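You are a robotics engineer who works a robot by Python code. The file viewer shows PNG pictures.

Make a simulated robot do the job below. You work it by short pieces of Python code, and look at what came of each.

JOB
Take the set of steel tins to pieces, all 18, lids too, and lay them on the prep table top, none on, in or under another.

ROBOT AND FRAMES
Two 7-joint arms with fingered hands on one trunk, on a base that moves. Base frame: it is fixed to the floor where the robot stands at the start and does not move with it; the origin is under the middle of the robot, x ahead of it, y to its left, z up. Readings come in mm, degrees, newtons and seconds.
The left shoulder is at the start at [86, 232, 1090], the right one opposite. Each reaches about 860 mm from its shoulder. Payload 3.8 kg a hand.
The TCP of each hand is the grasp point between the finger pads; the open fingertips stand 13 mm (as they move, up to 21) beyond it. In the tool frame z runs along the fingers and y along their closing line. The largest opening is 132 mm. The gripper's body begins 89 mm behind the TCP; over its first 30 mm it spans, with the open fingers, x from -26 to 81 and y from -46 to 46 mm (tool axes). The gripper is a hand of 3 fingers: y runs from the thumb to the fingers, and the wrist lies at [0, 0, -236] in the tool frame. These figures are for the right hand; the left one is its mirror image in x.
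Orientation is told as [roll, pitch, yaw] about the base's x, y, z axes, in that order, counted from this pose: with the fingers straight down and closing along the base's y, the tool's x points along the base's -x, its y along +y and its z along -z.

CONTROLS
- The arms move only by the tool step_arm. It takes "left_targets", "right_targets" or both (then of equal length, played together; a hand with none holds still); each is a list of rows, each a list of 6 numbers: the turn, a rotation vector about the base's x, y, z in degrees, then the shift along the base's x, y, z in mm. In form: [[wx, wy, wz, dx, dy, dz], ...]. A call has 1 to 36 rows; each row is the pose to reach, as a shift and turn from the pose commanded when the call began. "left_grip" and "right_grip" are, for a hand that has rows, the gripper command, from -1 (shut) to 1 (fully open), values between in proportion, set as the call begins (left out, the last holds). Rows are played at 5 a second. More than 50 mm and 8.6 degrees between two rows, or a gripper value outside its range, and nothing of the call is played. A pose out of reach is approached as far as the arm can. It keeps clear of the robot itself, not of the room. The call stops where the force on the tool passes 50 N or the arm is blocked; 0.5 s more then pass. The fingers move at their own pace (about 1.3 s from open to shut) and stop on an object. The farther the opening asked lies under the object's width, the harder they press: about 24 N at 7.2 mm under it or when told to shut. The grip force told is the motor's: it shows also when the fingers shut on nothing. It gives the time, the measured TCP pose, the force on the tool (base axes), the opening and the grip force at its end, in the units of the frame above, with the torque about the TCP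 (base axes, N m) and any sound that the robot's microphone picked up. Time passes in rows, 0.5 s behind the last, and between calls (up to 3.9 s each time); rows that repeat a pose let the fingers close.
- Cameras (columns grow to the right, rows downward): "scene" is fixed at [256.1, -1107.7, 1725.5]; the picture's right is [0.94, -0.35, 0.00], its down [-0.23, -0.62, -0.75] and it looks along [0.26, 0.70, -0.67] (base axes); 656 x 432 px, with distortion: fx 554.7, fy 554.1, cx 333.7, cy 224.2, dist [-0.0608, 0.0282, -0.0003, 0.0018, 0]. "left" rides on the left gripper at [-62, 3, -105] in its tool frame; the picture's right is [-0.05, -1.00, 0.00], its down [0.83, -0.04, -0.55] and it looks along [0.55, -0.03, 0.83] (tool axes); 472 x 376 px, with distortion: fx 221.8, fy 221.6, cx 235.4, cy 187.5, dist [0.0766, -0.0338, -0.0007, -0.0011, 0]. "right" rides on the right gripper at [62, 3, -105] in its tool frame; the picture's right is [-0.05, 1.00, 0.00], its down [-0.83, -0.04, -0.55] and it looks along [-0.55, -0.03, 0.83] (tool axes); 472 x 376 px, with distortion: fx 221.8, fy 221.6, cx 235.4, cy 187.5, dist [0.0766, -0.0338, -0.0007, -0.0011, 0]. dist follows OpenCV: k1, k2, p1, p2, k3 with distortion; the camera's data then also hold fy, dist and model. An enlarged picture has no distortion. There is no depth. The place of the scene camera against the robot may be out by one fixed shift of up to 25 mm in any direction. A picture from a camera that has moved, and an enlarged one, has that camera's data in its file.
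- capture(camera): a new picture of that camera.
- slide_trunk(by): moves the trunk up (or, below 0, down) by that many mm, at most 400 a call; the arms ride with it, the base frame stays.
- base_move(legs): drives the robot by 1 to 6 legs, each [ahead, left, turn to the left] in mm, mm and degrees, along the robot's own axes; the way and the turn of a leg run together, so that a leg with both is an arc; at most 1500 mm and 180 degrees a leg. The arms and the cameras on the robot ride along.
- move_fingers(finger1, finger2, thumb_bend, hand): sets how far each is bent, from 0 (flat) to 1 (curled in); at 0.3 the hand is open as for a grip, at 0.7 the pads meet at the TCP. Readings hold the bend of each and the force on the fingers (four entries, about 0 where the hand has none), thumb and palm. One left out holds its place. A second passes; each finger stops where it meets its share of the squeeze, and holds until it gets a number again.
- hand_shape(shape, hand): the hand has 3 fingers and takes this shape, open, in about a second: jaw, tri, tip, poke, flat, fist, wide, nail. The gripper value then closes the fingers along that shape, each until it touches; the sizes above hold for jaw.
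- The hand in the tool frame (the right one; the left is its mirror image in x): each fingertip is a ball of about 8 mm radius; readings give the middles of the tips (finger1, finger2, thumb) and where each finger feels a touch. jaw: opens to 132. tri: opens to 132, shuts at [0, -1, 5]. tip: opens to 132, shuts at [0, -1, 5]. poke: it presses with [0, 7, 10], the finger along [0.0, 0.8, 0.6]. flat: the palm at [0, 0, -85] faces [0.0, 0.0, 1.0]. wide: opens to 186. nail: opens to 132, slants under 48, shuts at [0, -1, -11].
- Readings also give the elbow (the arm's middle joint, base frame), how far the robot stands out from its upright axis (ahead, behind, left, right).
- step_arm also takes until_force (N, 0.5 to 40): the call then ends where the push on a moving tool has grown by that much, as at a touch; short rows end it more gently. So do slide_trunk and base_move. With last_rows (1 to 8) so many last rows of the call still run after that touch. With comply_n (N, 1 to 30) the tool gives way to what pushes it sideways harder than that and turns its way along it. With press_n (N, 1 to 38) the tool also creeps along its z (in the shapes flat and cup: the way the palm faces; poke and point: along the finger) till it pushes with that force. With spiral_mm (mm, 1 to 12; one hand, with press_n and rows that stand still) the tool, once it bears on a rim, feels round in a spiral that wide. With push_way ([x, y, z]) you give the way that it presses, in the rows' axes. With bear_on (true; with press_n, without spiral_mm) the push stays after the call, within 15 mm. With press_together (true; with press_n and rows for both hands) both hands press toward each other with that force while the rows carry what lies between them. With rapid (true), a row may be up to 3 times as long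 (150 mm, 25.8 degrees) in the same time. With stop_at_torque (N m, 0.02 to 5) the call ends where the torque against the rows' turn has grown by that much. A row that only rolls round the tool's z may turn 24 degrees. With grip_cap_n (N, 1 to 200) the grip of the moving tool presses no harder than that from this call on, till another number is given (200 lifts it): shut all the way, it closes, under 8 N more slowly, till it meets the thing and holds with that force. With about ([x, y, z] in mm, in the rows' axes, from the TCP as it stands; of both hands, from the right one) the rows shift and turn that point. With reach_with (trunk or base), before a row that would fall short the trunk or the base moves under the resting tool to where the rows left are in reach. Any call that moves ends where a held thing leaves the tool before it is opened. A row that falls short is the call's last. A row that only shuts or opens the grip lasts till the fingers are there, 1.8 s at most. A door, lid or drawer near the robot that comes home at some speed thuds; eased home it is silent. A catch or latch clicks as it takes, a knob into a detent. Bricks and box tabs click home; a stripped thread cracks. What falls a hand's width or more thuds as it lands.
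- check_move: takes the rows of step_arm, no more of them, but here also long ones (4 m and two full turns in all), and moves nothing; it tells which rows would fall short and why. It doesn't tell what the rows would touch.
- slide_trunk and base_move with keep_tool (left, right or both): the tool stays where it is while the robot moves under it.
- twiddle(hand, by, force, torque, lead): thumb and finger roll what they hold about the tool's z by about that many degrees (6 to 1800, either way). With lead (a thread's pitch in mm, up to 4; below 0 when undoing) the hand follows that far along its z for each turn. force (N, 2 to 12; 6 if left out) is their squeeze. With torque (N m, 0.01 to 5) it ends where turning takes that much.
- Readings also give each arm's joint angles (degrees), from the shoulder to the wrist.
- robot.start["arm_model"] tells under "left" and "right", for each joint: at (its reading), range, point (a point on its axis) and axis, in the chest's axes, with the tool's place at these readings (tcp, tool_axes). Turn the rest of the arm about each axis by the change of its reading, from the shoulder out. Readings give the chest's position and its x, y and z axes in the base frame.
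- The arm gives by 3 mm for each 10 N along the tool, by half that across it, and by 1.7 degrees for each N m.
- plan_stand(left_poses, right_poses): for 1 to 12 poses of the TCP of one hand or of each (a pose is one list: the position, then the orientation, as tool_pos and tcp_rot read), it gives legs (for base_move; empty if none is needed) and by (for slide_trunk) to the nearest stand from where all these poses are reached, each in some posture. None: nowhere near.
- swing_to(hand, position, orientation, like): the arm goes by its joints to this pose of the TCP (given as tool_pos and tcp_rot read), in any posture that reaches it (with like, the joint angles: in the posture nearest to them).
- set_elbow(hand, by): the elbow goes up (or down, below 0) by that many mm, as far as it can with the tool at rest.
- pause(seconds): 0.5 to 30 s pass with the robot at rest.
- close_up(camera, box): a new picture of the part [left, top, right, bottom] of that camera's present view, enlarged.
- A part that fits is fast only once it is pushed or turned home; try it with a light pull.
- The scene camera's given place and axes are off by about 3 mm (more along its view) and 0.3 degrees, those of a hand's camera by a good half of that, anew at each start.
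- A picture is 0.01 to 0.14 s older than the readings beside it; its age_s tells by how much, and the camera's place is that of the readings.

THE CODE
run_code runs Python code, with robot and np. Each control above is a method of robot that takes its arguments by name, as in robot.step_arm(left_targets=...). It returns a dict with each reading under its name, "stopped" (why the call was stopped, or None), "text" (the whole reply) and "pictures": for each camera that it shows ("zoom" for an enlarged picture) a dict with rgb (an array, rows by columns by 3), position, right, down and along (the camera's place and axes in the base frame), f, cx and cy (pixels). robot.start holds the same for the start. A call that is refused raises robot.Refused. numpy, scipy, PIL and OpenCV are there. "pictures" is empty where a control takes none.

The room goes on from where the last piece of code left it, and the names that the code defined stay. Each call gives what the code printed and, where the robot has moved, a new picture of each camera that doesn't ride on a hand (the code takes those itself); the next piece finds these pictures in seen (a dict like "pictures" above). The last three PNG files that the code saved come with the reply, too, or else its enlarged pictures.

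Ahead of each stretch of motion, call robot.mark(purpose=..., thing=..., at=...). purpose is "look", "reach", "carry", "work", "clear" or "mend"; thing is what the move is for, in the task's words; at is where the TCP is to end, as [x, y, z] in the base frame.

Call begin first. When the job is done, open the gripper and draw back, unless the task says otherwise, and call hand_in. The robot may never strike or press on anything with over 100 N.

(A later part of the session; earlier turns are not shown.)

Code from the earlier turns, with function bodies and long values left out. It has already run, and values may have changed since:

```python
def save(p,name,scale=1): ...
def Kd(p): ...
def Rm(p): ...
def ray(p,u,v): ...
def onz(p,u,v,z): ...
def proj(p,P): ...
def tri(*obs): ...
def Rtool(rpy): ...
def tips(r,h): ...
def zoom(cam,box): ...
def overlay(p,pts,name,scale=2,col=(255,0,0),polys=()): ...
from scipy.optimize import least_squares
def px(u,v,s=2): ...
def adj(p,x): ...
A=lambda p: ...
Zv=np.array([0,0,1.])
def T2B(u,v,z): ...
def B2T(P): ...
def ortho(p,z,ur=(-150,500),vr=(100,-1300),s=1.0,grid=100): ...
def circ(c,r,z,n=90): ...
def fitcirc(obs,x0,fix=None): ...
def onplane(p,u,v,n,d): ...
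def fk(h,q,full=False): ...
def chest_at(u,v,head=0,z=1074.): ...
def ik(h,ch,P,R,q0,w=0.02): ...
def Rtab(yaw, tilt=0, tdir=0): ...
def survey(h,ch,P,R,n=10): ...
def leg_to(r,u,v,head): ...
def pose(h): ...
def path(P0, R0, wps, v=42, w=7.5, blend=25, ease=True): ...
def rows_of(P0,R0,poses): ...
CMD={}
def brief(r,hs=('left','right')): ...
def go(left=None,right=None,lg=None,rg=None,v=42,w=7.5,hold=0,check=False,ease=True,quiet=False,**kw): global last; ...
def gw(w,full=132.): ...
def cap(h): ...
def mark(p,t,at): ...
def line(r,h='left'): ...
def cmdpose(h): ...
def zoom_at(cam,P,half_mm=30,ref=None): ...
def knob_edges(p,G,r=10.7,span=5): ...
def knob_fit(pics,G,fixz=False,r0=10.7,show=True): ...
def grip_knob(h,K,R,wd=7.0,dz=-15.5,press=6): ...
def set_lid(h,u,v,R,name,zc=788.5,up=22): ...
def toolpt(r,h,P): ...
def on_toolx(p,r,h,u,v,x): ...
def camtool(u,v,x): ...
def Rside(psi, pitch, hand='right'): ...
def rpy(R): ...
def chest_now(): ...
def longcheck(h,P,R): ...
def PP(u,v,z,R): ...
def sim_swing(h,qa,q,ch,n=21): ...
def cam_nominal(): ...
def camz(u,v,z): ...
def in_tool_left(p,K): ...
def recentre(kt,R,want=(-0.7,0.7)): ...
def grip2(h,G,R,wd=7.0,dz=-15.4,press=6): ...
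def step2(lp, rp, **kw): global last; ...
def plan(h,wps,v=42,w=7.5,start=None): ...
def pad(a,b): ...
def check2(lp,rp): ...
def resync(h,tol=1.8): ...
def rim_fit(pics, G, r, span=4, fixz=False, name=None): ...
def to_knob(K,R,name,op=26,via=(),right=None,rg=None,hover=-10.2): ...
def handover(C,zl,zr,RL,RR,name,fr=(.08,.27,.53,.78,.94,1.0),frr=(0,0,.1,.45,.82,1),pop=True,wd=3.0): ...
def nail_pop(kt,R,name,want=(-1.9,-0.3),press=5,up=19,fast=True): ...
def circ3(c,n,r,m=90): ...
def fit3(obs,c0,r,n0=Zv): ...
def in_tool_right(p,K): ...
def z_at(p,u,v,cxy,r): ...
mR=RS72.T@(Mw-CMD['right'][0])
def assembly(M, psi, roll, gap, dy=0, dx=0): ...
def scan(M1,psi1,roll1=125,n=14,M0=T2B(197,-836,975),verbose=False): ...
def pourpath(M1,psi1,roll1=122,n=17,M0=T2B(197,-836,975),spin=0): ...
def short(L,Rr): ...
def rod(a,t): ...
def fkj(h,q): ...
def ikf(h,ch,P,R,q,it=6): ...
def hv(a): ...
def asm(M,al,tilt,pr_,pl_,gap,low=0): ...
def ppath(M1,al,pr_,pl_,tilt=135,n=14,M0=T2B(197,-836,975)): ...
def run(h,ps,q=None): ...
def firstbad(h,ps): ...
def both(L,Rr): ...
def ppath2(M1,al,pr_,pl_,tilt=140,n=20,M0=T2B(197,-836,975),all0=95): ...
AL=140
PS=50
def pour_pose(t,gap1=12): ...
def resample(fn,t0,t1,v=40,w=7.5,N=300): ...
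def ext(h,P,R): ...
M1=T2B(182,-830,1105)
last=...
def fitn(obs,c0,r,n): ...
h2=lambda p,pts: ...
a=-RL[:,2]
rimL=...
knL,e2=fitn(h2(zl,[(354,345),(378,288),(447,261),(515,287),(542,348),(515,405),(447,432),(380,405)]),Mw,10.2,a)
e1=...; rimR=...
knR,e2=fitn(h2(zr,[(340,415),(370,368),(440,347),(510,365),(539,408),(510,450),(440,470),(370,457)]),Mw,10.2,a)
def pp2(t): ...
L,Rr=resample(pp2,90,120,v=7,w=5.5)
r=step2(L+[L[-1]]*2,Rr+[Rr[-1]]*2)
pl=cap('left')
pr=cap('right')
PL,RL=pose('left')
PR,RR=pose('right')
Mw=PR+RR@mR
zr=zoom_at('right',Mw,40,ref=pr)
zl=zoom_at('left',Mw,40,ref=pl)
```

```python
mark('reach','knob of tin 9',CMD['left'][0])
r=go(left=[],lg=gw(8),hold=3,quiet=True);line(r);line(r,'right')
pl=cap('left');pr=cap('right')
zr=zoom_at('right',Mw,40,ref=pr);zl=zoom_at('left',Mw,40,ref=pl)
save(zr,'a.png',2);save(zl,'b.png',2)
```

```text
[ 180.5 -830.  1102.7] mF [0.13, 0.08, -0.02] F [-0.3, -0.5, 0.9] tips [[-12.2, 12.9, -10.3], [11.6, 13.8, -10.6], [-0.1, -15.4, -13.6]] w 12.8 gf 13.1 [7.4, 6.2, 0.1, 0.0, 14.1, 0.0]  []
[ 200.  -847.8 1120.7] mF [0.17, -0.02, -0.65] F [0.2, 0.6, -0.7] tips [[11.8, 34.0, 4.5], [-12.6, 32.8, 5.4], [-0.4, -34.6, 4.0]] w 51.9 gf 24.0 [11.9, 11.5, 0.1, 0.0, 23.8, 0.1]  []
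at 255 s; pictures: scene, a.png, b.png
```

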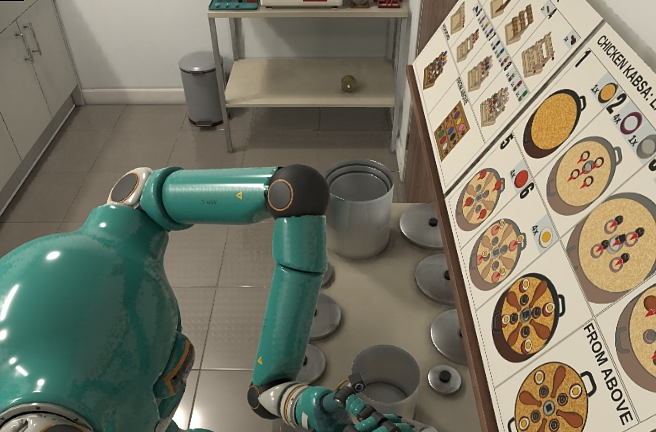

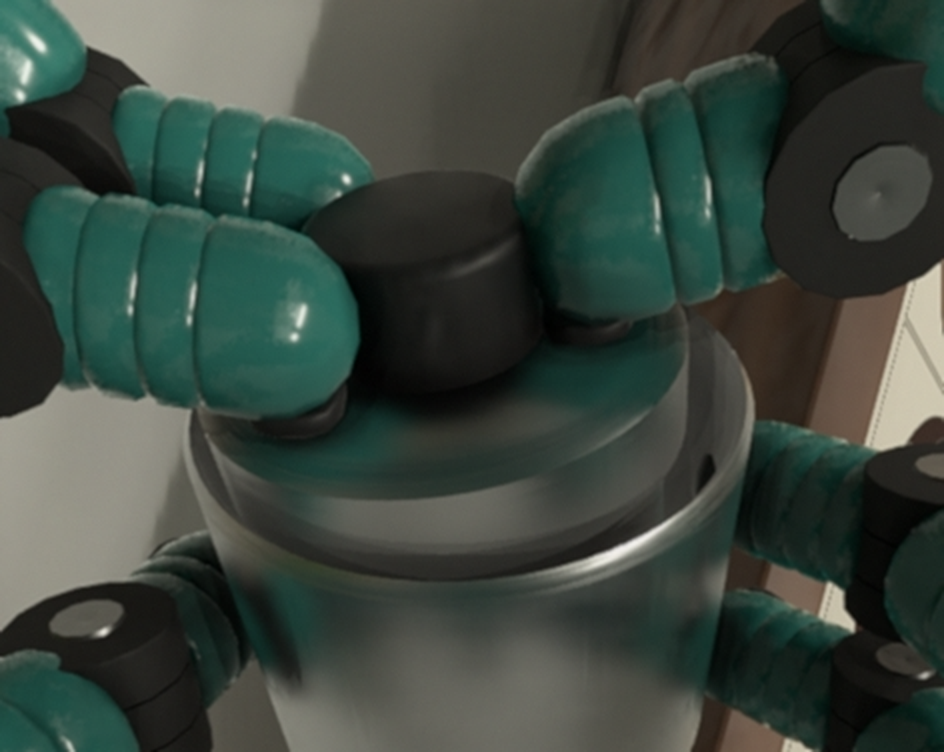

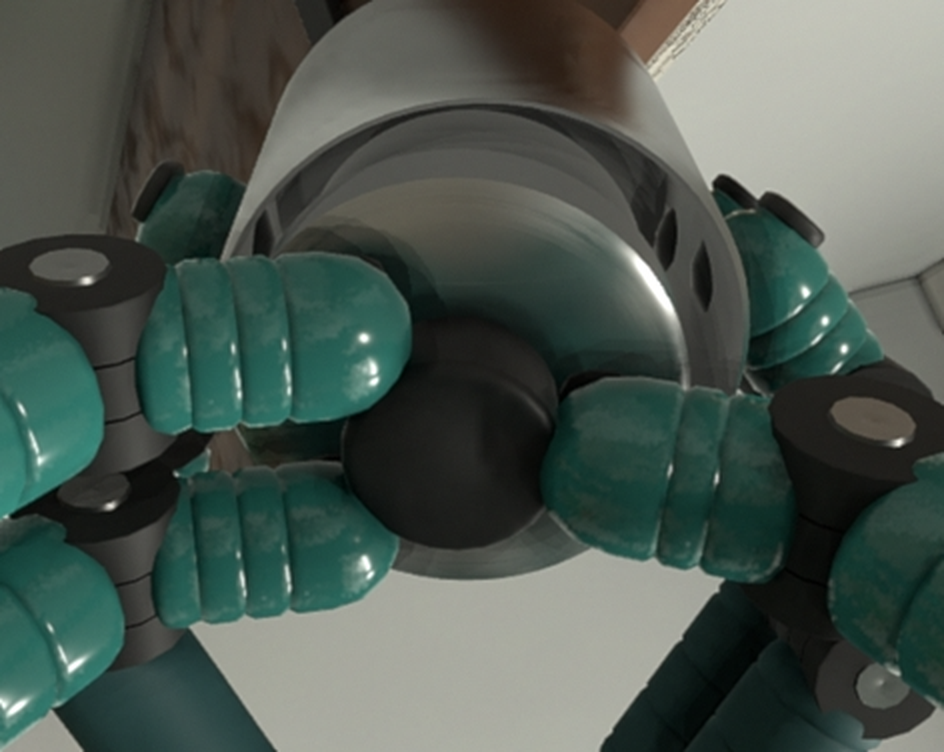

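```python
ch=chest_now()
def sm(x): x=np.clip(x,0,1);return x*x*(3-2*x)
def back_path(s,variant=0,LE=T2B(150,-790,1000),RE=T2B(335,-850,858)):
    # s 0..1 : turn both upright
    t=120*(1-s)
    Mr=M1+(T2B(205,-885,975)-M1)*min(1,s/.55) if s<.55 else T2B(205,-885,975)+(RE-T2B(205,-885,975))*(s-.55)/.45
    psi=50+(30-50)*sm((s-.4)/.6)
    _,r,_=asm(Mr,psi+90,t,psi,0,0)
    l0,_,a=asm(M1,AL,120,PS,PS,52)
    al=AL if variant==0 else AL+(95-AL)*sm((s-.15)/.3)
    l,_,_=asm(M1,al,t,0,PS+(72-PS)*s,0)
    Pl=l0[0]+(LE-l0[0])*s+hv(AL)*30*np.sin(np.pi*s)
    return (Pl,l[1]),r
out=[asm(M1,AL,120,PS,PS,g) for g in (5,16,30,43,52)]
Lo=[o[0] for o in out];Ro=[o[1] for o in out]
for var in (0,1):
    L,Rr=resample(lambda s:back_path(s,var),0,1);print(var,len(L),both(Lo+L,Ro+Rr))
    for h,ps in(('left',Lo+L),('right',Ro+Rr)):
        em,mg,dq,Q,el=run(h,ps);print(h,round(em,1),round(mg),round(dq));print(np.round(np.c_[Q,el][::4]))
```

```text
0 18 OK
left 0.3 5 15
[[ 143.   13. -121.  111.  -19. -104.  -36.   65. -516. 1220.]
 [ 136.   15. -119.  119.  -26. -110.  -44.   83. -498. 1187.]
 [ 152.   22. -117.  134.    1.  -94.  -32.   46. -478. 1280.]
 [ 158.   36. -106.  133.   34.  -61.  -45.   23. -413. 1327.]
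 [ 162.   36. -105.  115.   88.  -44.  -84.    8. -415. 1342.]
 [ 157.   23. -105.   83.  130.  -64. -120.   25. -480. 1308.]]
right 0.1 2 9
[[   84.   119.   -70.   142.   115.    31.   -46.  -200. -1171.  1199.]
 [   84.   119.   -70.   142.   115.    31.   -46.  -200. -1171.  1199.]
 [   84.   117.   -79.   139.   109.    30.   -21.  -191. -1173.  1189.]
 [   81.   113.   -84.   133.    98.    28.    13.  -175. -1176.  1176.]
 [   80.   102.   -87.   127.   117.    28.    19.  -125. -1175.  1138.]
 [   79.    86.   -86.   116.   132.    29.    32.   -60. -1153.  1079.]]
1 23 OK
left 0.3 5 12
[[ 143.   13. -121.  111.  -19. -104.  -36.   65. -516. 1220.]
 [ 136.   15. -119.  119.  -26. -110.  -44.   83. -498. 1187.]
 [ 151.   23. -119.  134.   -5.  -93.  -29.   51. -471. 1277.]
 [ 149.   42. -119.  135.  -20.  -56.  -10.   53. -363. 1285.]
 [ 139.   56. -106.  124.  -35.  -11.   14.   57. -286. 1244.]
 [ 158.   45. -116.  111.  -26.   17.   27.   21. -355. 1325.]
 [ 164.   27. -119.   88.  -26.   49.   40.    3. -462. 1339.]]
right 0.2 2 8
[[   84.   119.   -70.   142.   115.    31.   -46.  -200. -1171.  1199.]
 [   84.   119.   -70.   142.   115.    31.   -46.  -200. -1171.  1199.]
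 [   84.   117.   -79.   139.   110.    30.   -23.  -191. -1173.  1190.]
 [   83.   116.   -81.   137.   106.    29.   -10.  -186. -1174.  1186.]
 [   81.   114.   -83.   134.   100.    28.     5.  -179. -1175.  1180.]
 [   79.   107.   -86.   129.   109.    27.    20.  -145. -1177.  1153.]
 [   79.    90.   -87.   120.   132.    30.    26.   -75. -1160.  1095.]]
at 255 s; pictures: scene
```

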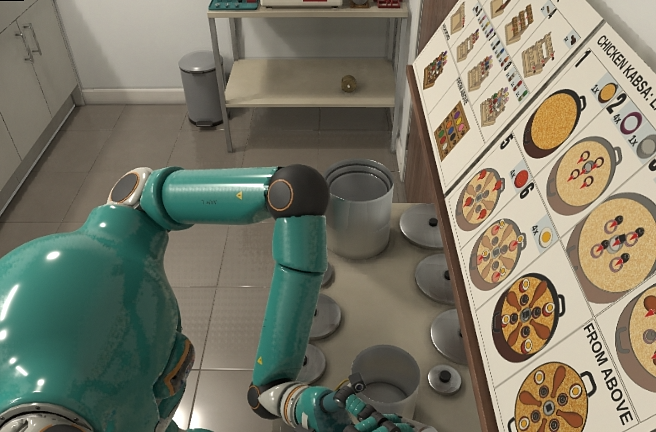

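```python
L,Rr=resample(lambda s:back_path(s,0),0,1)
dm=[];hi_=0
for l,r in zip(L,Rr):
    t9=l[0]+l[1][:,2]*17;M=r[0]+r[1]@mR
    cam=[r[0]+r[1]@np.array([81,0,z]) for z in(-89,-135)]
    dm.append((round(np.linalg.norm(t9-M)),round(min(np.linalg.norm(t9-c) for c in cam))))
    a=np.r_[ext('left',*l),ext('right',*r)];hh=a[a[:,2]>1100];hi_=max(hi_,hh[:,0].max())
print(dm,hi_)
if hi_<255 and min(d[0] for d in dm[2:])>38:
    mark('carry','tin 9 out of tin 8; tin 8 to its place',T2B(335,-850,803))
    r=step2(Lo+L,Ro+Rr);line(r);line(r,'right');print(r['left_joint angles'],r['right_joint angles'])
    pl=cap('left');pr=cap('right');save(pl,'a.png',2);save(pr,'b.png',2)
```

```text
[(39, 78), (48, 79), (58, 80), (70, 83), (82, 86), (93, 91), (104, 97), (115, 104), (125, 110), (135, 111), (145, 107), (156, 107), (168, 110), (181, 118), (195, 125), (209, 132), (224, 145), (231, 152)] 242.8228433556924
[ 150.2 -790.2  998.9] mF None F [0.0, -0.4, -0.2] tips [[-11.9, 12.9, -11.1], [11.9, 13.2, -11.0], [-0.1, -17.1, -12.0]] w 12.5 gf 10.0 [5.8, 4.4, 0.0, 0.0, 9.5, 0.0]  []
[ 331.5 -851.9  827.9] mF None F [-0.8, -0.7, -0.3] tips [[11.8, 34.0, 4.5], [-12.6, 32.8, 5.4], [-0.4, -34.6, 4.0]] w 51.9 gf 23.6 [11.8, 11.3, 0.0, 0.0, 23.1, 0.0]  []
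[139.4, 16.5, -83.5, 66.7, 114.6, -89.5, -119.0] [74.2, 79.6, -80.6, 107.8, 129.2, 25.3, 43.5]
at 260 s; pictures: scene, a.png, b.png
```

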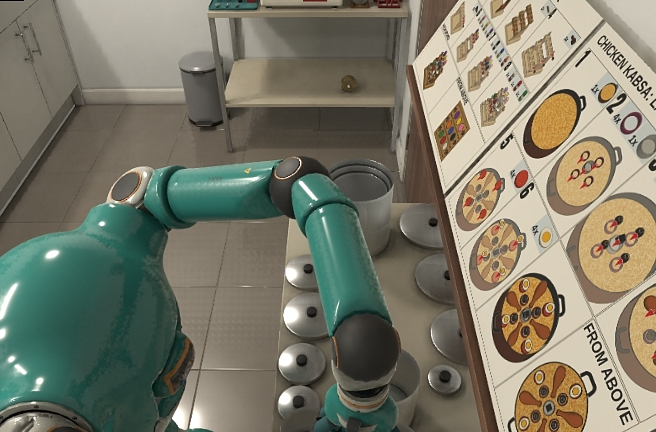

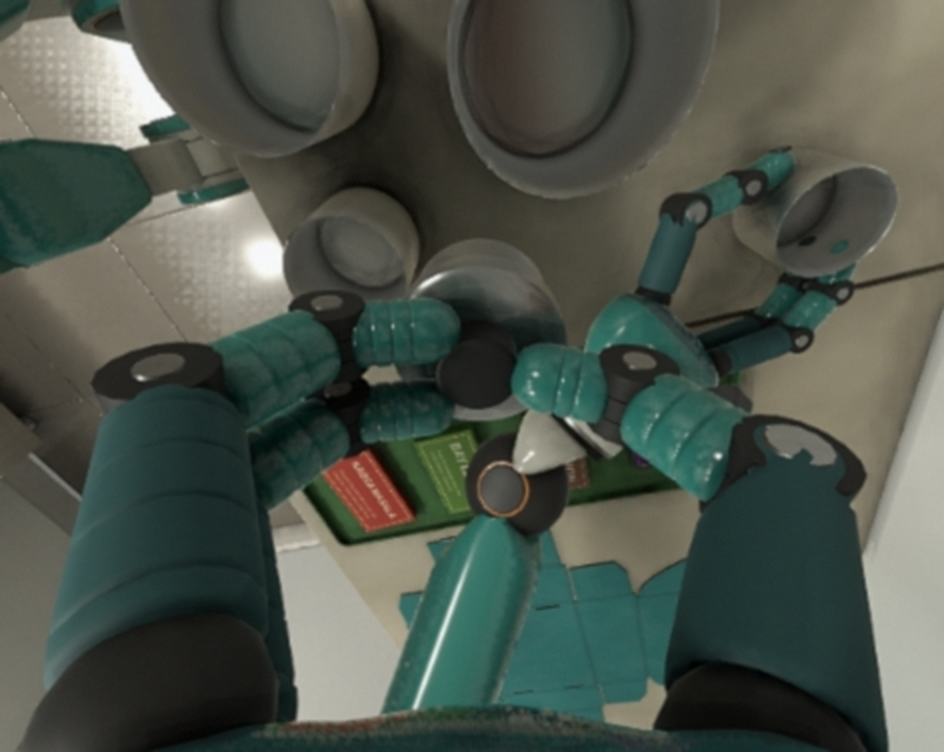

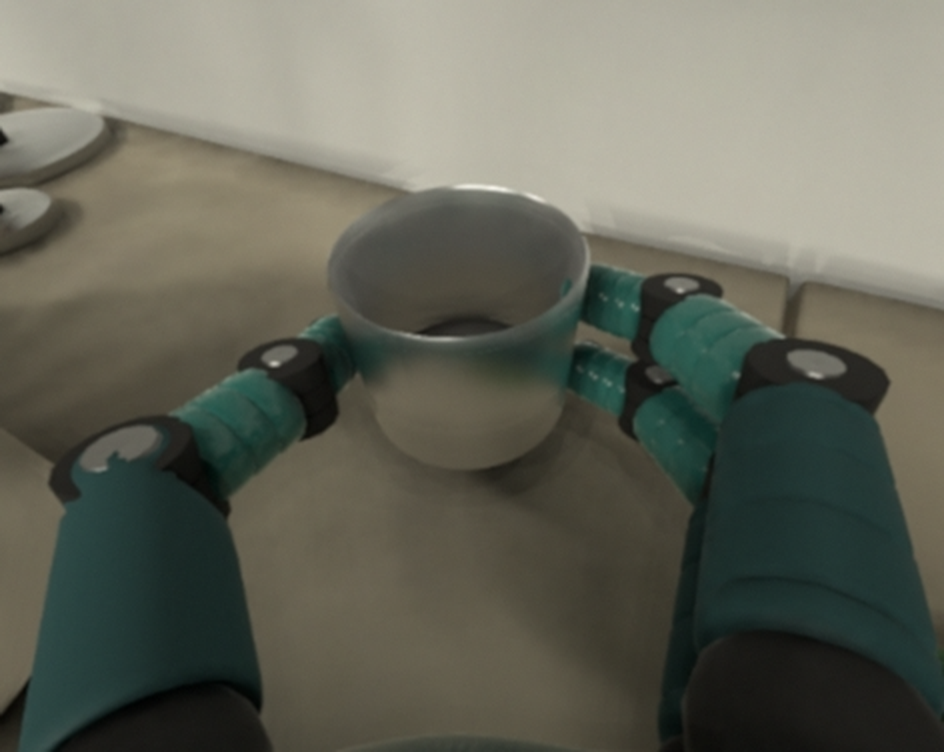

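```python
P,R=CMD['right']
r=go(right=[(np.r_[P[:2],810],R)],v=12,quiet=True)
r=go(right=[(np.r_[P[:2],798],R)],v=4,until_force=2.5,quiet=True);line(r,'right')
if r['stopped']:
    Pm,_=pose('right');CMD['right']=(np.r_[P[:2],Pm[2]+.3],R)
    mark('clear','tin 8',T2B(200,-935,815))
    r=go(right=[],rg=gw(82,186),hold=2,quiet=True);line(r,'right')
PL,RL=pose('left');pl=cap('left');zl=zoom_at('left',PL+RL[:,2]*5,35,ref=pl);save(zl,'a.png',2);save(cap('right'),'b.png',2)
```

```text
right T [ 333.4 -850.3  802.7] rot [0.7, 74.9, -169.9] F [0.0, -0.5, 1.5] M [-0.01, 0.02, 0.02] w 51.9 gf 24.1 ff [11.7, 11.5, 0.0, 0.1, 23.1, 0.1] 
    elbow [  -42.5 -1135.2  1030. ] q [71.1, 76.7, -79.3, 104.6, 124.7, 25.7, 45.8]
  t 262.2 stopped stopped in row 4 (right hand): the force on the tool changed by as much as was asked; the commanded pose now lies on the row's line, as far along as the tool got ["right joints allow a turn about the tool's z of: [180.0, -250.0]", "stopped in row 4 (right hand): the force on the tool changed by as much as was asked; the commanded pose now lies on the row's line, as far along as the tool got"]
[ 333.4 -850.3  802.7] mF None F [0.0, -0.5, 1.5] tips [[11.8, 34.0, 4.5], [-12.6, 32.8, 5.4], [-0.4, -34.6, 4.0]] w 51.9 gf 24.1 [11.7, 11.5, 0.0, 0.1, 23.1, 0.1] stopped in row 4 (right hand): the force on the tool changed by as much as was asked; the commanded pose now lies on the row's line, as far along as the tool got []
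[ 332.1 -850.9  802.3] mF [-0.13, 0.25, 0.5] F [0.2, 0.3, -0.3] tips [[11.9, 49.0, 5.0], [-12.3, 49.1, 5.6], [-0.2, -50.8, 4.0]] w 79.6 gf 0.1 [0.0, 0.1, 0.0, 0.1, 0.0, 0.0]  []
at 264 s; pictures: scene, a.png, b.png
```

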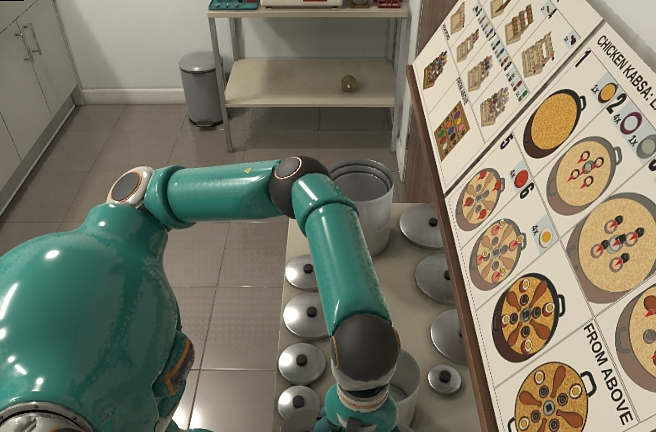

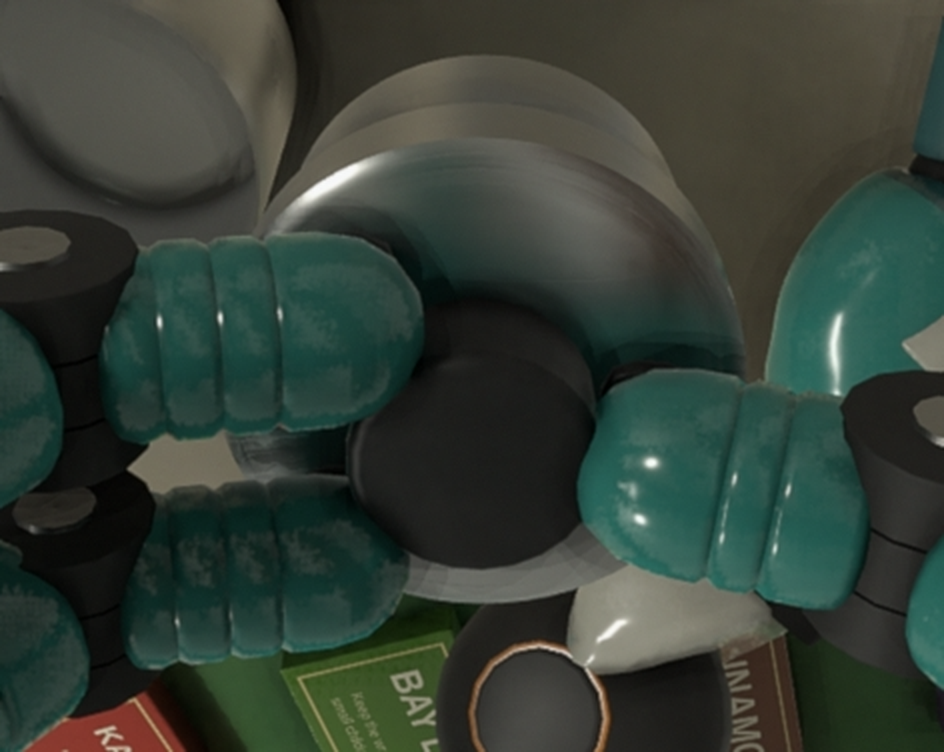

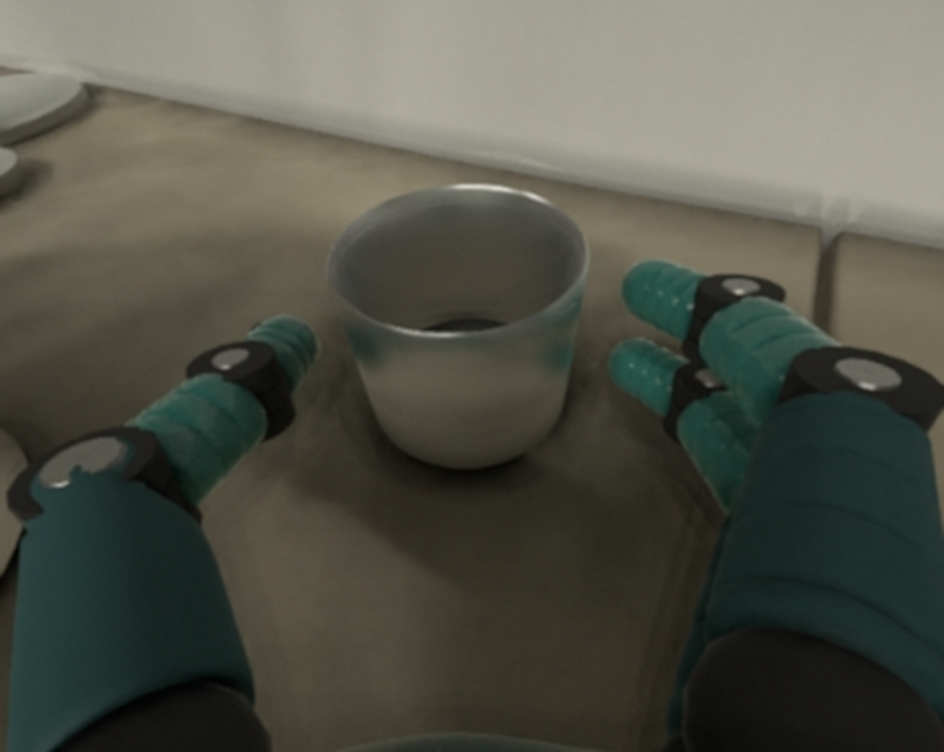

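```python
c,n,e=fit3(h2(zl,[(265,235),(350,165),(490,137),(600,160),(700,235),(743,350),(620,570),(490,603),(410,592),(232,450)]),PL+RL[:,2]*0,22.5)
print('lid',in_tool_left(zl,c),RL.T@n,e)
kn,e2=fitn(h2(zl,[(348,465),(375,392),(470,352),(560,380),(578,520),(475,568),(385,535)]),PL-RL[:,2]*15,10.2,Zv);print('knob',in_tool_left(zl,kn),e2)
bt,e3=fitn(h2(zl,[(305,160),(380,85),(490,55),(590,85),(660,165)]),PL+RL[:,2]*35,20,Zv);print('bottom',in_tool_left(zl,bt),e3)
c,e=fitn(h2(zl,[(265,235),(350,165),(490,137),(600,160),(700,235),(743,350),(620,570),(490,603),(410,592),(232,450)]),PL,22.5,Zv);print('lid',in_tool_left(zl,c),e)
```

```text
lid [-3.6 -2.1 -6.3] [-0.  0. -1.] 0.1983736266573537
knob [ -2.7  -1.6 -16. ] 0.20505733172078422
bottom [-3.6 -2.6 23. ] 0.15965724032781026
lid [-4.1 -2.1 -7.4] 0.42871515074326183
at 264 s; pictures: none, as the robot has not moved
```

```python
RL72=Rtab(72);ax9=np.array([-2.4,-1.6,0]);C9=T2B(192,-848,0)
d9=np.array([-11.9,58,1.2]);m9=np.array([-6.2,0,4.7])
from scipy.optimize import brentq
rho=brentq(lambda x:(Rside(72,26)@rod(Zv,x)@d9)[2],-1,1);R9=Rside(72,26)@rod(Zv,rho);print(np.degrees(rho))
G9=np.r_[C9[:2],796]-R9@m9;pre9=G9-hv(72)*58+[0,0,10]
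PL9=C9-RL72@ax9;print(B2T(G9),B2T(PL9))
P,R=CMD['right']
rp=plan('right',[(P-hv(30)*58+[0,0,10],R),(T2B(215,-912,818),Rside(56,23)@rod(Zv,rho*.6)),(pre9,R9)],v=30)
lp=plan('left',[(T2B(180,-835,925),RL72),(np.r_[PL9[:2],880],RL72),(np.r_[PL9[:2],822],RL72)],v=28)
n=max(len(rp),len(lp)+3);lp=[CMD['left']]*(n-len(lp))+lp;rp=rp+[rp[-1]]*(n-len(rp))
print(n,both(lp+[(np.r_[PL9[:2],810],RL72)]*2,rp+[(G9+[0,0,5]-hv(72)*25,R9),(G9,R9)]))
for l,r_ in zip(lp,rp): print(np.round(B2T(l[0])),np.round(B2T(r_[0])),np.round(ext('right',*r_)[:,2].min()))
```

```text
-12.16099001661332
[ 190.3 -849.1  803.5] [ 189.7 -849.8    0. ]
12 OK
[ 150. -790. 1000.] [ 318. -859.  806.] 789.0
[ 150. -790. 1000.] [ 294. -873.  810.] 794.0
[ 150. -790. 1000.] [ 274. -884.  814.] 799.0
[ 154. -797.  989.] [ 259. -892.  815.] 803.0
[ 162. -809.  969.] [ 243. -899.  816.] 806.0
[ 171. -821.  949.] [ 227. -906.  817.] 805.0
[ 179. -833.  928.] [ 212. -911.  818.] 803.0
[ 184. -841.  906.] [ 196. -908.  816.] 799.0
[ 189. -849.  883.] [ 180. -906.  814.] 795.0
[ 190. -850.  858.] [ 172. -904.  814.] 793.0
[ 190. -850.  833.] [ 172. -904.  814.] 793.0
[ 190. -850.  822.] [ 172. -904.  814.] 793.0
at 264 s; pictures: scene
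```

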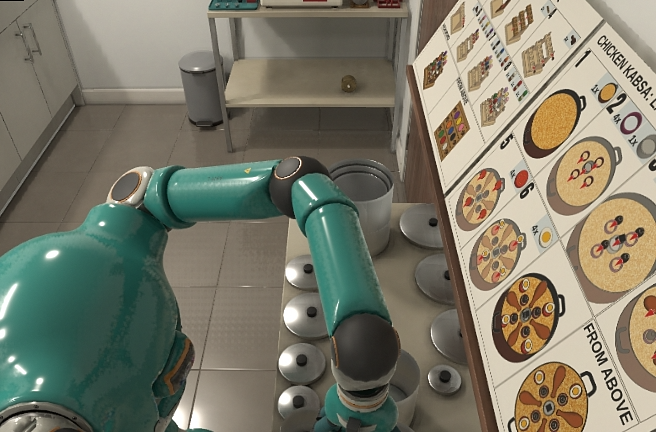

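```python
mark('carry','tin 9 to the table',np.r_[PL9[:2],812])
r=step2(lp,rp);line(r);line(r,'right')
if not r['stopped']:
    r=go(left=[(np.r_[PL9[:2],807],RL72)],v=4,until_force=1.8,quiet=True);line(r)
pl=cap('left');pr=cap('right');zr=zoom_at('right',np.r_[C9[:2],805],55,ref=pr);save(pr,'a.png',2);save(zr,'b.png',2);save(pl,'c.png',2)
```

```text
[ 190.1 -850.5  820.4] mF None F [0.6, -0.1, 1.1] tips [[-11.9, 12.9, -11.1], [11.8, 12.2, -11.8], [-0.1, -17.1, -12.0]] w 12.9 gf 11.0 [5.4, 4.8, 0.0, 0.0, 9.5, 0.0]  []
[ 173.7 -903.2  814.4] mF None F [0.3, -0.4, 0.3] tips [[11.9, 49.0, 5.0], [-12.3, 49.1, 5.6], [-0.2, -50.8, 4.0]] w 79.9 gf 0.0 [0.0, 0.0, 0.0, 0.1, 0.0, 0.0]  []
left T [ 191.  -850.8  812.3] rot [-0.1, 0.1, 51.5] F [-0.7, 0.4, 1.2] M [0.01, -0.01, 0.01] w 13.4 gf 13.1 ff [6.9, 6.1, 0.0, 0.0, 11.4, 0.0] 
    elbow [  46.1 -595.  1095.4] q [123.9, -6.5, -92.4, 35.5, 106.6, -79.2, -132.1]
  t 268.2 stopped stopped in row 4 (left hand): the force on the tool changed by as much as was asked; the commanded pose now lies on the row's line, as far along as the tool got ["left joints allow a turn about the tool's z of: [40.0, -310.0]", "stopped in row 4 (left hand): the force on the tool changed by as much as was asked; the commanded pose now lies on the row's line, as far along as the tool got"]
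[ 191.  -850.8  812.3] mF None F [-0.7, 0.4, 1.2] tips [[-11.9, 12.9, -11.1], [11.8, 12.2, -11.8], [-0.1, -17.1, -12.0]] w 13.4 gf 13.1 [6.9, 6.1, 0.0, 0.0, 11.4, 0.0] stopped in row 4 (left hand): the force on the tool changed by as much as was asked; the commanded pose now lies on the row's line, as far along as the tool got []
at 268 s; pictures: scene, a.png, b.png, c.png
```

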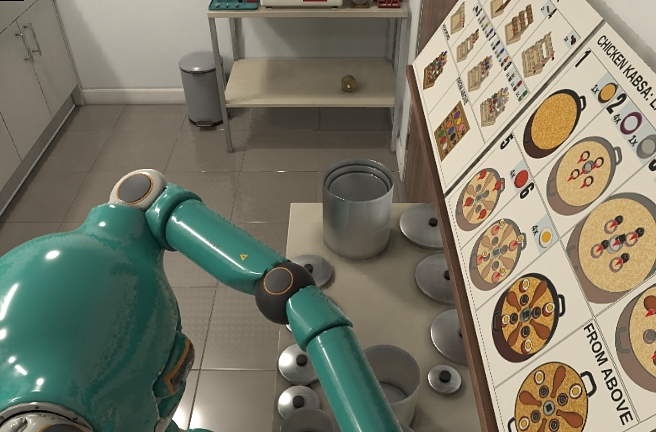

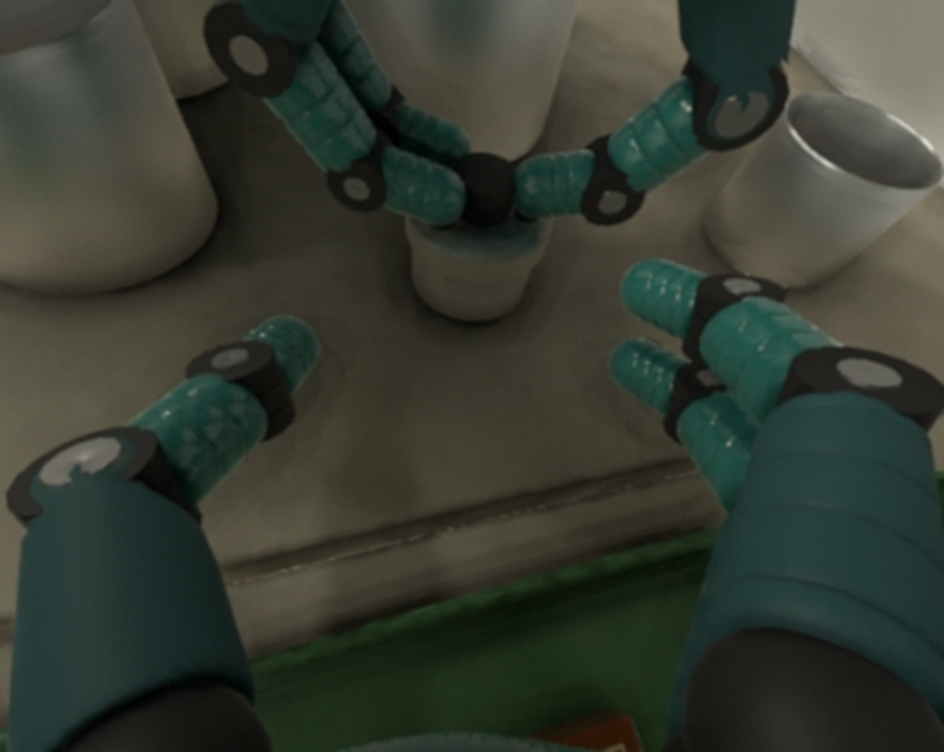

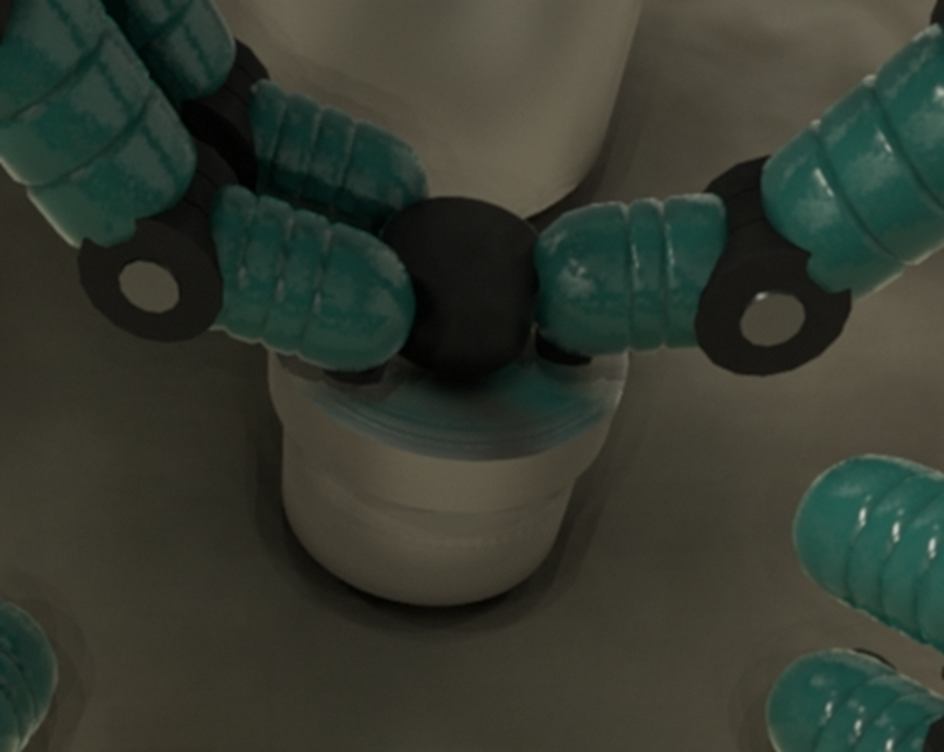

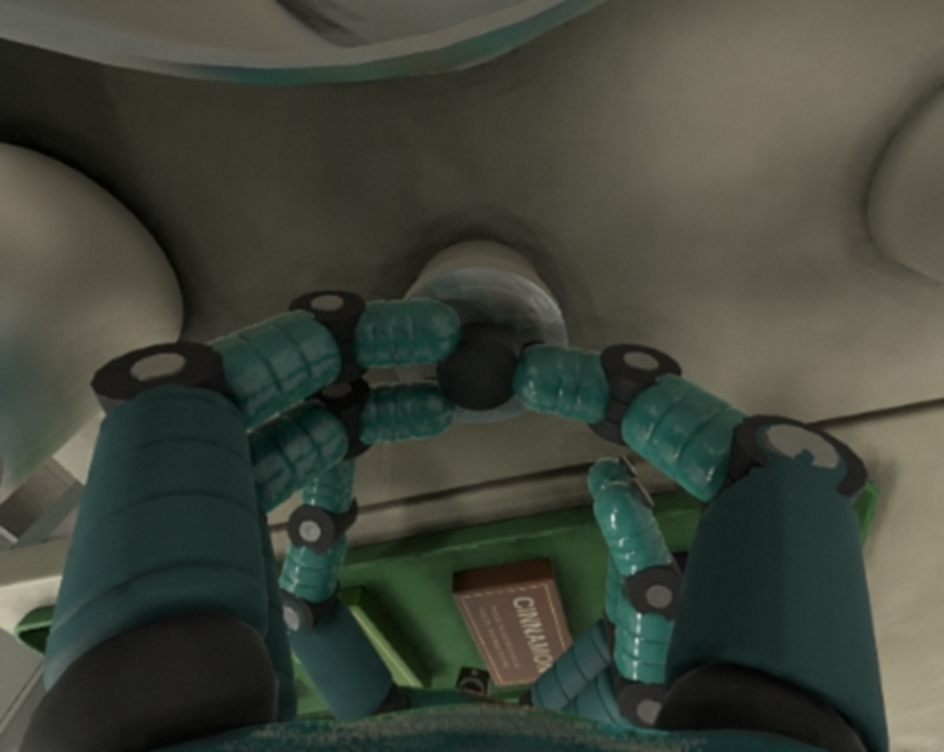

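```python
x,e=fitcirc(h2(zr,[(285,500),(320,565),(380,595),(440,605),(500,590),(545,555)]),np.r_[C9[:2],21,779],fix=779.5);print(B2T(np.r_[x[:2],779]),x[2],e)
PR,RR=pose('right');b=PR+RR@in_tool_right(zr,np.r_[x[:2],779.5]);print('corrected',B2T(b))
for nm,pts,r0 in(('skirt',[(330,480),(400,505),(470,513),(540,500),(575,480)],x[2]+2.3),('top',[(310,400),(390,445),(480,460),(560,445),(610,405)],x[2]+2.3)):
    s=least_squares(lambda z:[np.linalg.norm(onz(p,u,v,z[0])[:2]-x[:2])-r0 for p,u,v in h2(zr,pts)],[805.]);print(nm,s.x-779.5,np.abs(s.fun).max())
PL,RL=pose('left');print('by left',B2T(PL+RL@ax9))
print(last['right_bend'],B2T(PR),B2T(CMD['right'][0]))
```

```text
[ 188.1 -847.9  779. ] 22.497783854063574 0.396536000723529
corrected [ 190.9 -847.7  780.9]
skirt [23.1] 0.9978527488110629
top [33.3] 0.5678770879251864
by left [ 193.3 -849.   812.3]
[0.45, 0.45, 0.46] [ 173.5 -903.2  814. ] [ 172.4 -904.2  813.5]
at 268 s; pictures: none, as the robot has not moved
```

```python
C9=T2B(192,-848.4,0);G9=np.r_[C9[:2],793.8]-R9@m9
mark('reach','body of tin 9',G9)
last=robot.move_fingers(finger1=0.3,finger2=0.51,thumb_bend=0.51,hand='right');line(last,'right');print(last['right_bend'])
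r=go(right=[(G9-hv(72)*22+[0,0,2],R9)],v=16,quiet=True)
r=go(right=[(G9,R9)],v=5,until_force=4,quiet=True);line(r,'right');line(r)
pr=cap('right');zr=zoom_at('right',np.r_[C9[:2],805],55,ref=pr);save(pr,'a.png',2);save(cap('left'),'c.png',2)
```

```text
[ 173.6 -903.4  814.1] mF [0.1, 0.19, -0.09] F [0.6, -0.5, 0.0] tips [[11.7, 68.7, 5.9], [-12.5, 39.2, 5.5], [-0.8, -41.1, 3.7]] w 95.6 gf 0.0 [0.0, 0.0, 0.0, 0.0, 0.0, 0.0]  []
[0.33, 0.51, 0.51]
[ 191.  -848.7  801.7] mF None F [0.2, -0.4, -0.1] tips [[11.9, 74.2, 4.7], [-12.5, 39.2, 5.5], [-0.8, -41.1, 3.7]] w 100.2 gf 0.1 [0.0, 0.1, 0.0, 0.1, 0.1, 0.0]  []
[ 190.9 -850.8  812.5] mF None F [-0.8, 0.3, 0.4] tips [[-11.9, 12.9, -11.1], [11.8, 12.2, -11.8], [-0.1, -17.1, -12.0]] w 13.1 gf 11.1 [6.8, 5.4, 0.1, 0.1, 10.2, 0.0]  []
at 272 s; pictures: scene, a.png, c.png
```

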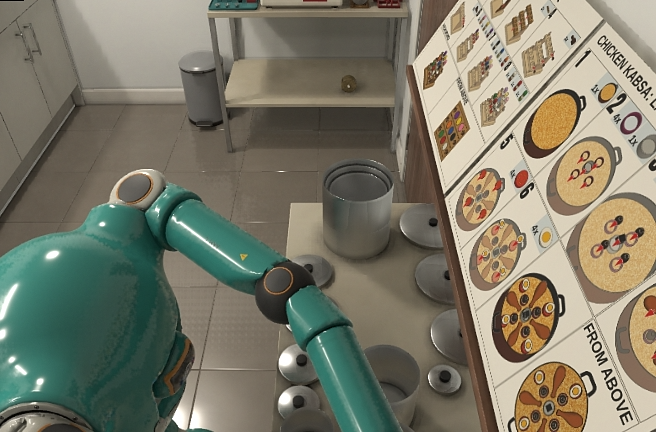

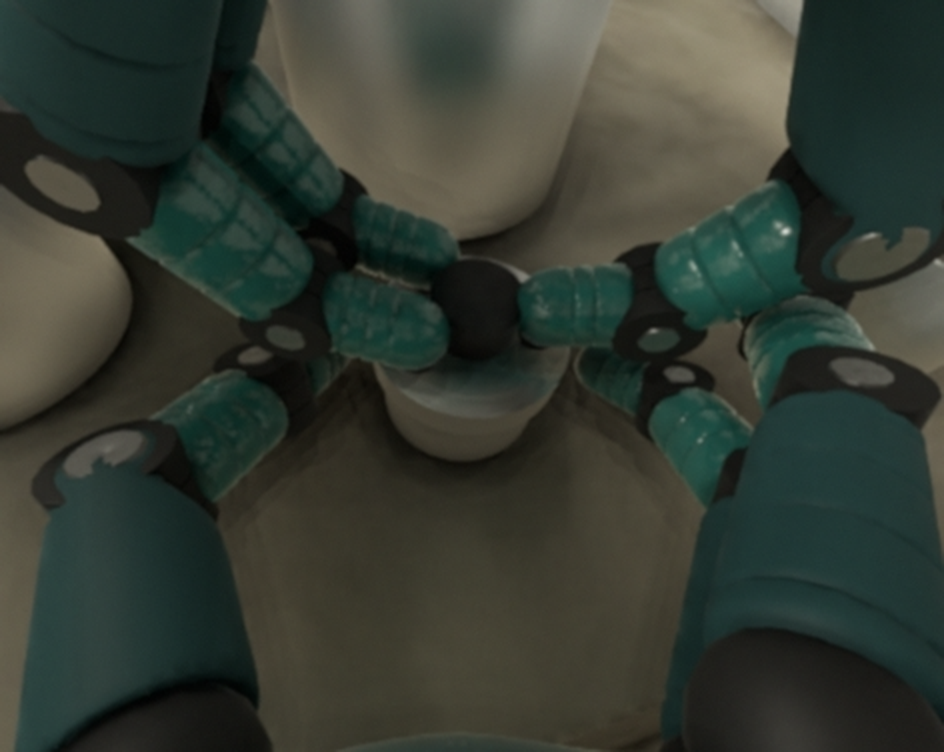

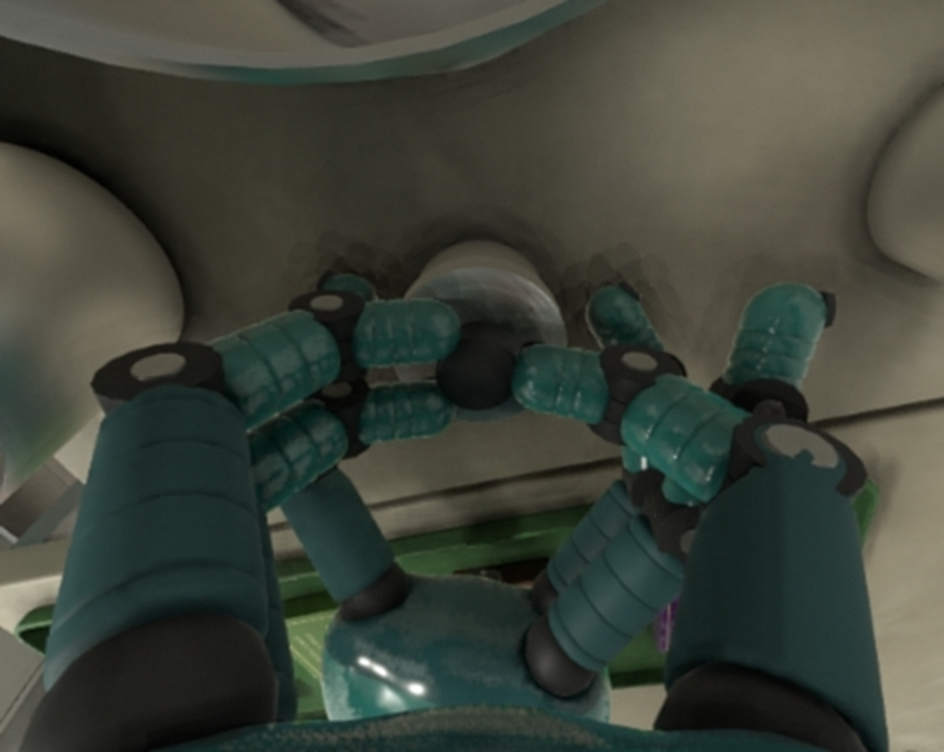

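```python
last=robot.move_fingers(finger2=0.62,thumb_bend=0.62,hand='right');line(last,'right');line(last);print(last['right_bend'],last.get('right_touch'),last['right_moment'])
pr=cap('right');zr=zoom_at('right',np.r_[C9[:2],805],45,ref=pr);save(zr,'a.png',2);pl=cap('left');save(zoom_at('left',np.r_[C9[:2],805],45,ref=pl),'c.png',2)
```

```text
[ 188.6 -847.1  800.9] mF [-1.69, 1.4, -0.08] F [-3.9, 4.3, -0.3] tips [[11.9, 74.2, 4.7], [-11.3, 29.2, 8.1], [0.0, -22.0, 4.6]] w 81.0 gf 12.4 [0.1, 9.1, 0.1, 0.1, 15.5, 0.1]  []
[ 192.6 -849.5  813.7] mF [1.78, -1.31, 0.29] F [3.9, -4.3, 1.7] tips [[-12.1, 11.6, -11.6], [11.8, 12.2, -11.8], [-0.1, -17.1, -12.0]] w 12.9 gf 16.2 [6.2, 5.8, 0.1, 0.0, 16.7, 0.0]  []
[0.3, 0.56, 0.62] [None, [-11.0, 25.2, 6.3], [-0.6, -15.6, 3.6]] [-0.08, -0.11, 0.0]
at 274 s; pictures: scene, a.png, c.png
```

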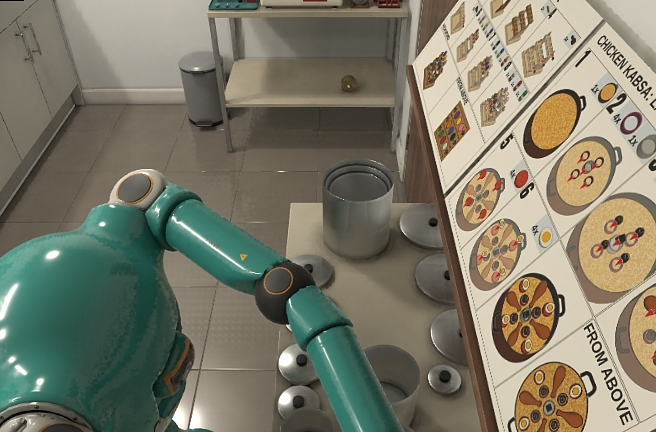

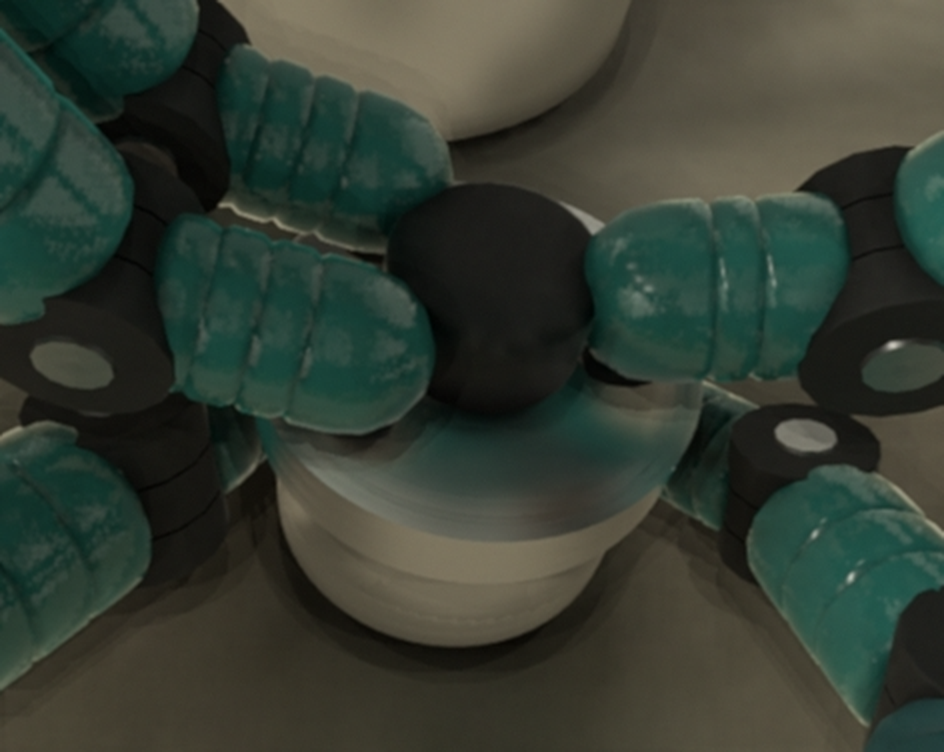

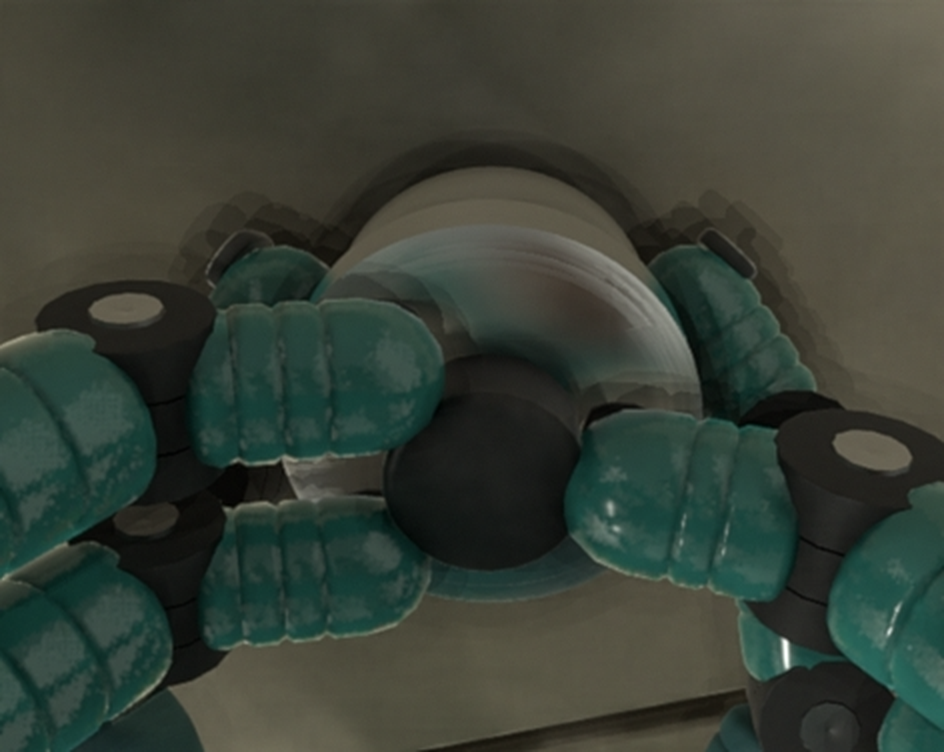

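```python
PLc=np.r_[PL9[:2]+ (pose('left')[0][:2]-PL9[:2])*0,812.4];CMD['left']=(T2B(190.9,-850.8,812.5),RL72);CMD['right']=(G9,R9)
P0=CMD['left'][0];Gr=G9+hv(162)*4.2
mark('work','lid of tin 9',P0+[0,0,18])
lp=[(P0+[0,0,z],RL72) for z in(0,0,1.5,4.5,8,11.5,15,18,18)];rp=[(G9+(Gr-G9)*f,R9) for f in(.5,1,1,1,1,1,1,1,1)]
r=step2(lp,rp,left_grip=gw(4));line(r);line(r,'right');print(r['right_bend'],r.get('right_touch'))
pr=cap('right');zr=zoom_at('right',np.r_[C9[:2],812],50,ref=pr);save(zr,'a.png',2);pl=cap('left');save(zoom_at('left',np.r_[C9[:2],812],45,ref=pl),'c.png',2)
```

```text
[ 190.6 -852.3  830.3] mF None F [-0.5, 0.6, 0.5] tips [[-12.1, 11.6, -11.6], [11.8, 12.2, -11.8], [-0.1, -17.1, -12.0]] w 11.6 gf 16.4 [9.9, 8.2, 0.0, 0.0, 16.8, 0.1]  ['heard: pop']
[ 186.6 -847.3  801.1] mF None F [-0.3, -0.1, 0.0] tips [[11.9, 74.2, 4.7], [-11.3, 35.0, 7.3], [-0.6, -14.3, 1.0]] w 74.7 gf 12.0 [0.1, 12.0, 0.0, 0.0, 12.2, 0.0]  ['heard: pop']
[0.3, 0.53, 0.64] [None, [-10.7, 30.1, 7.3], [-1.0, -8.8, 0.5]]
at 276 s; pictures: scene, a.png, c.png
```

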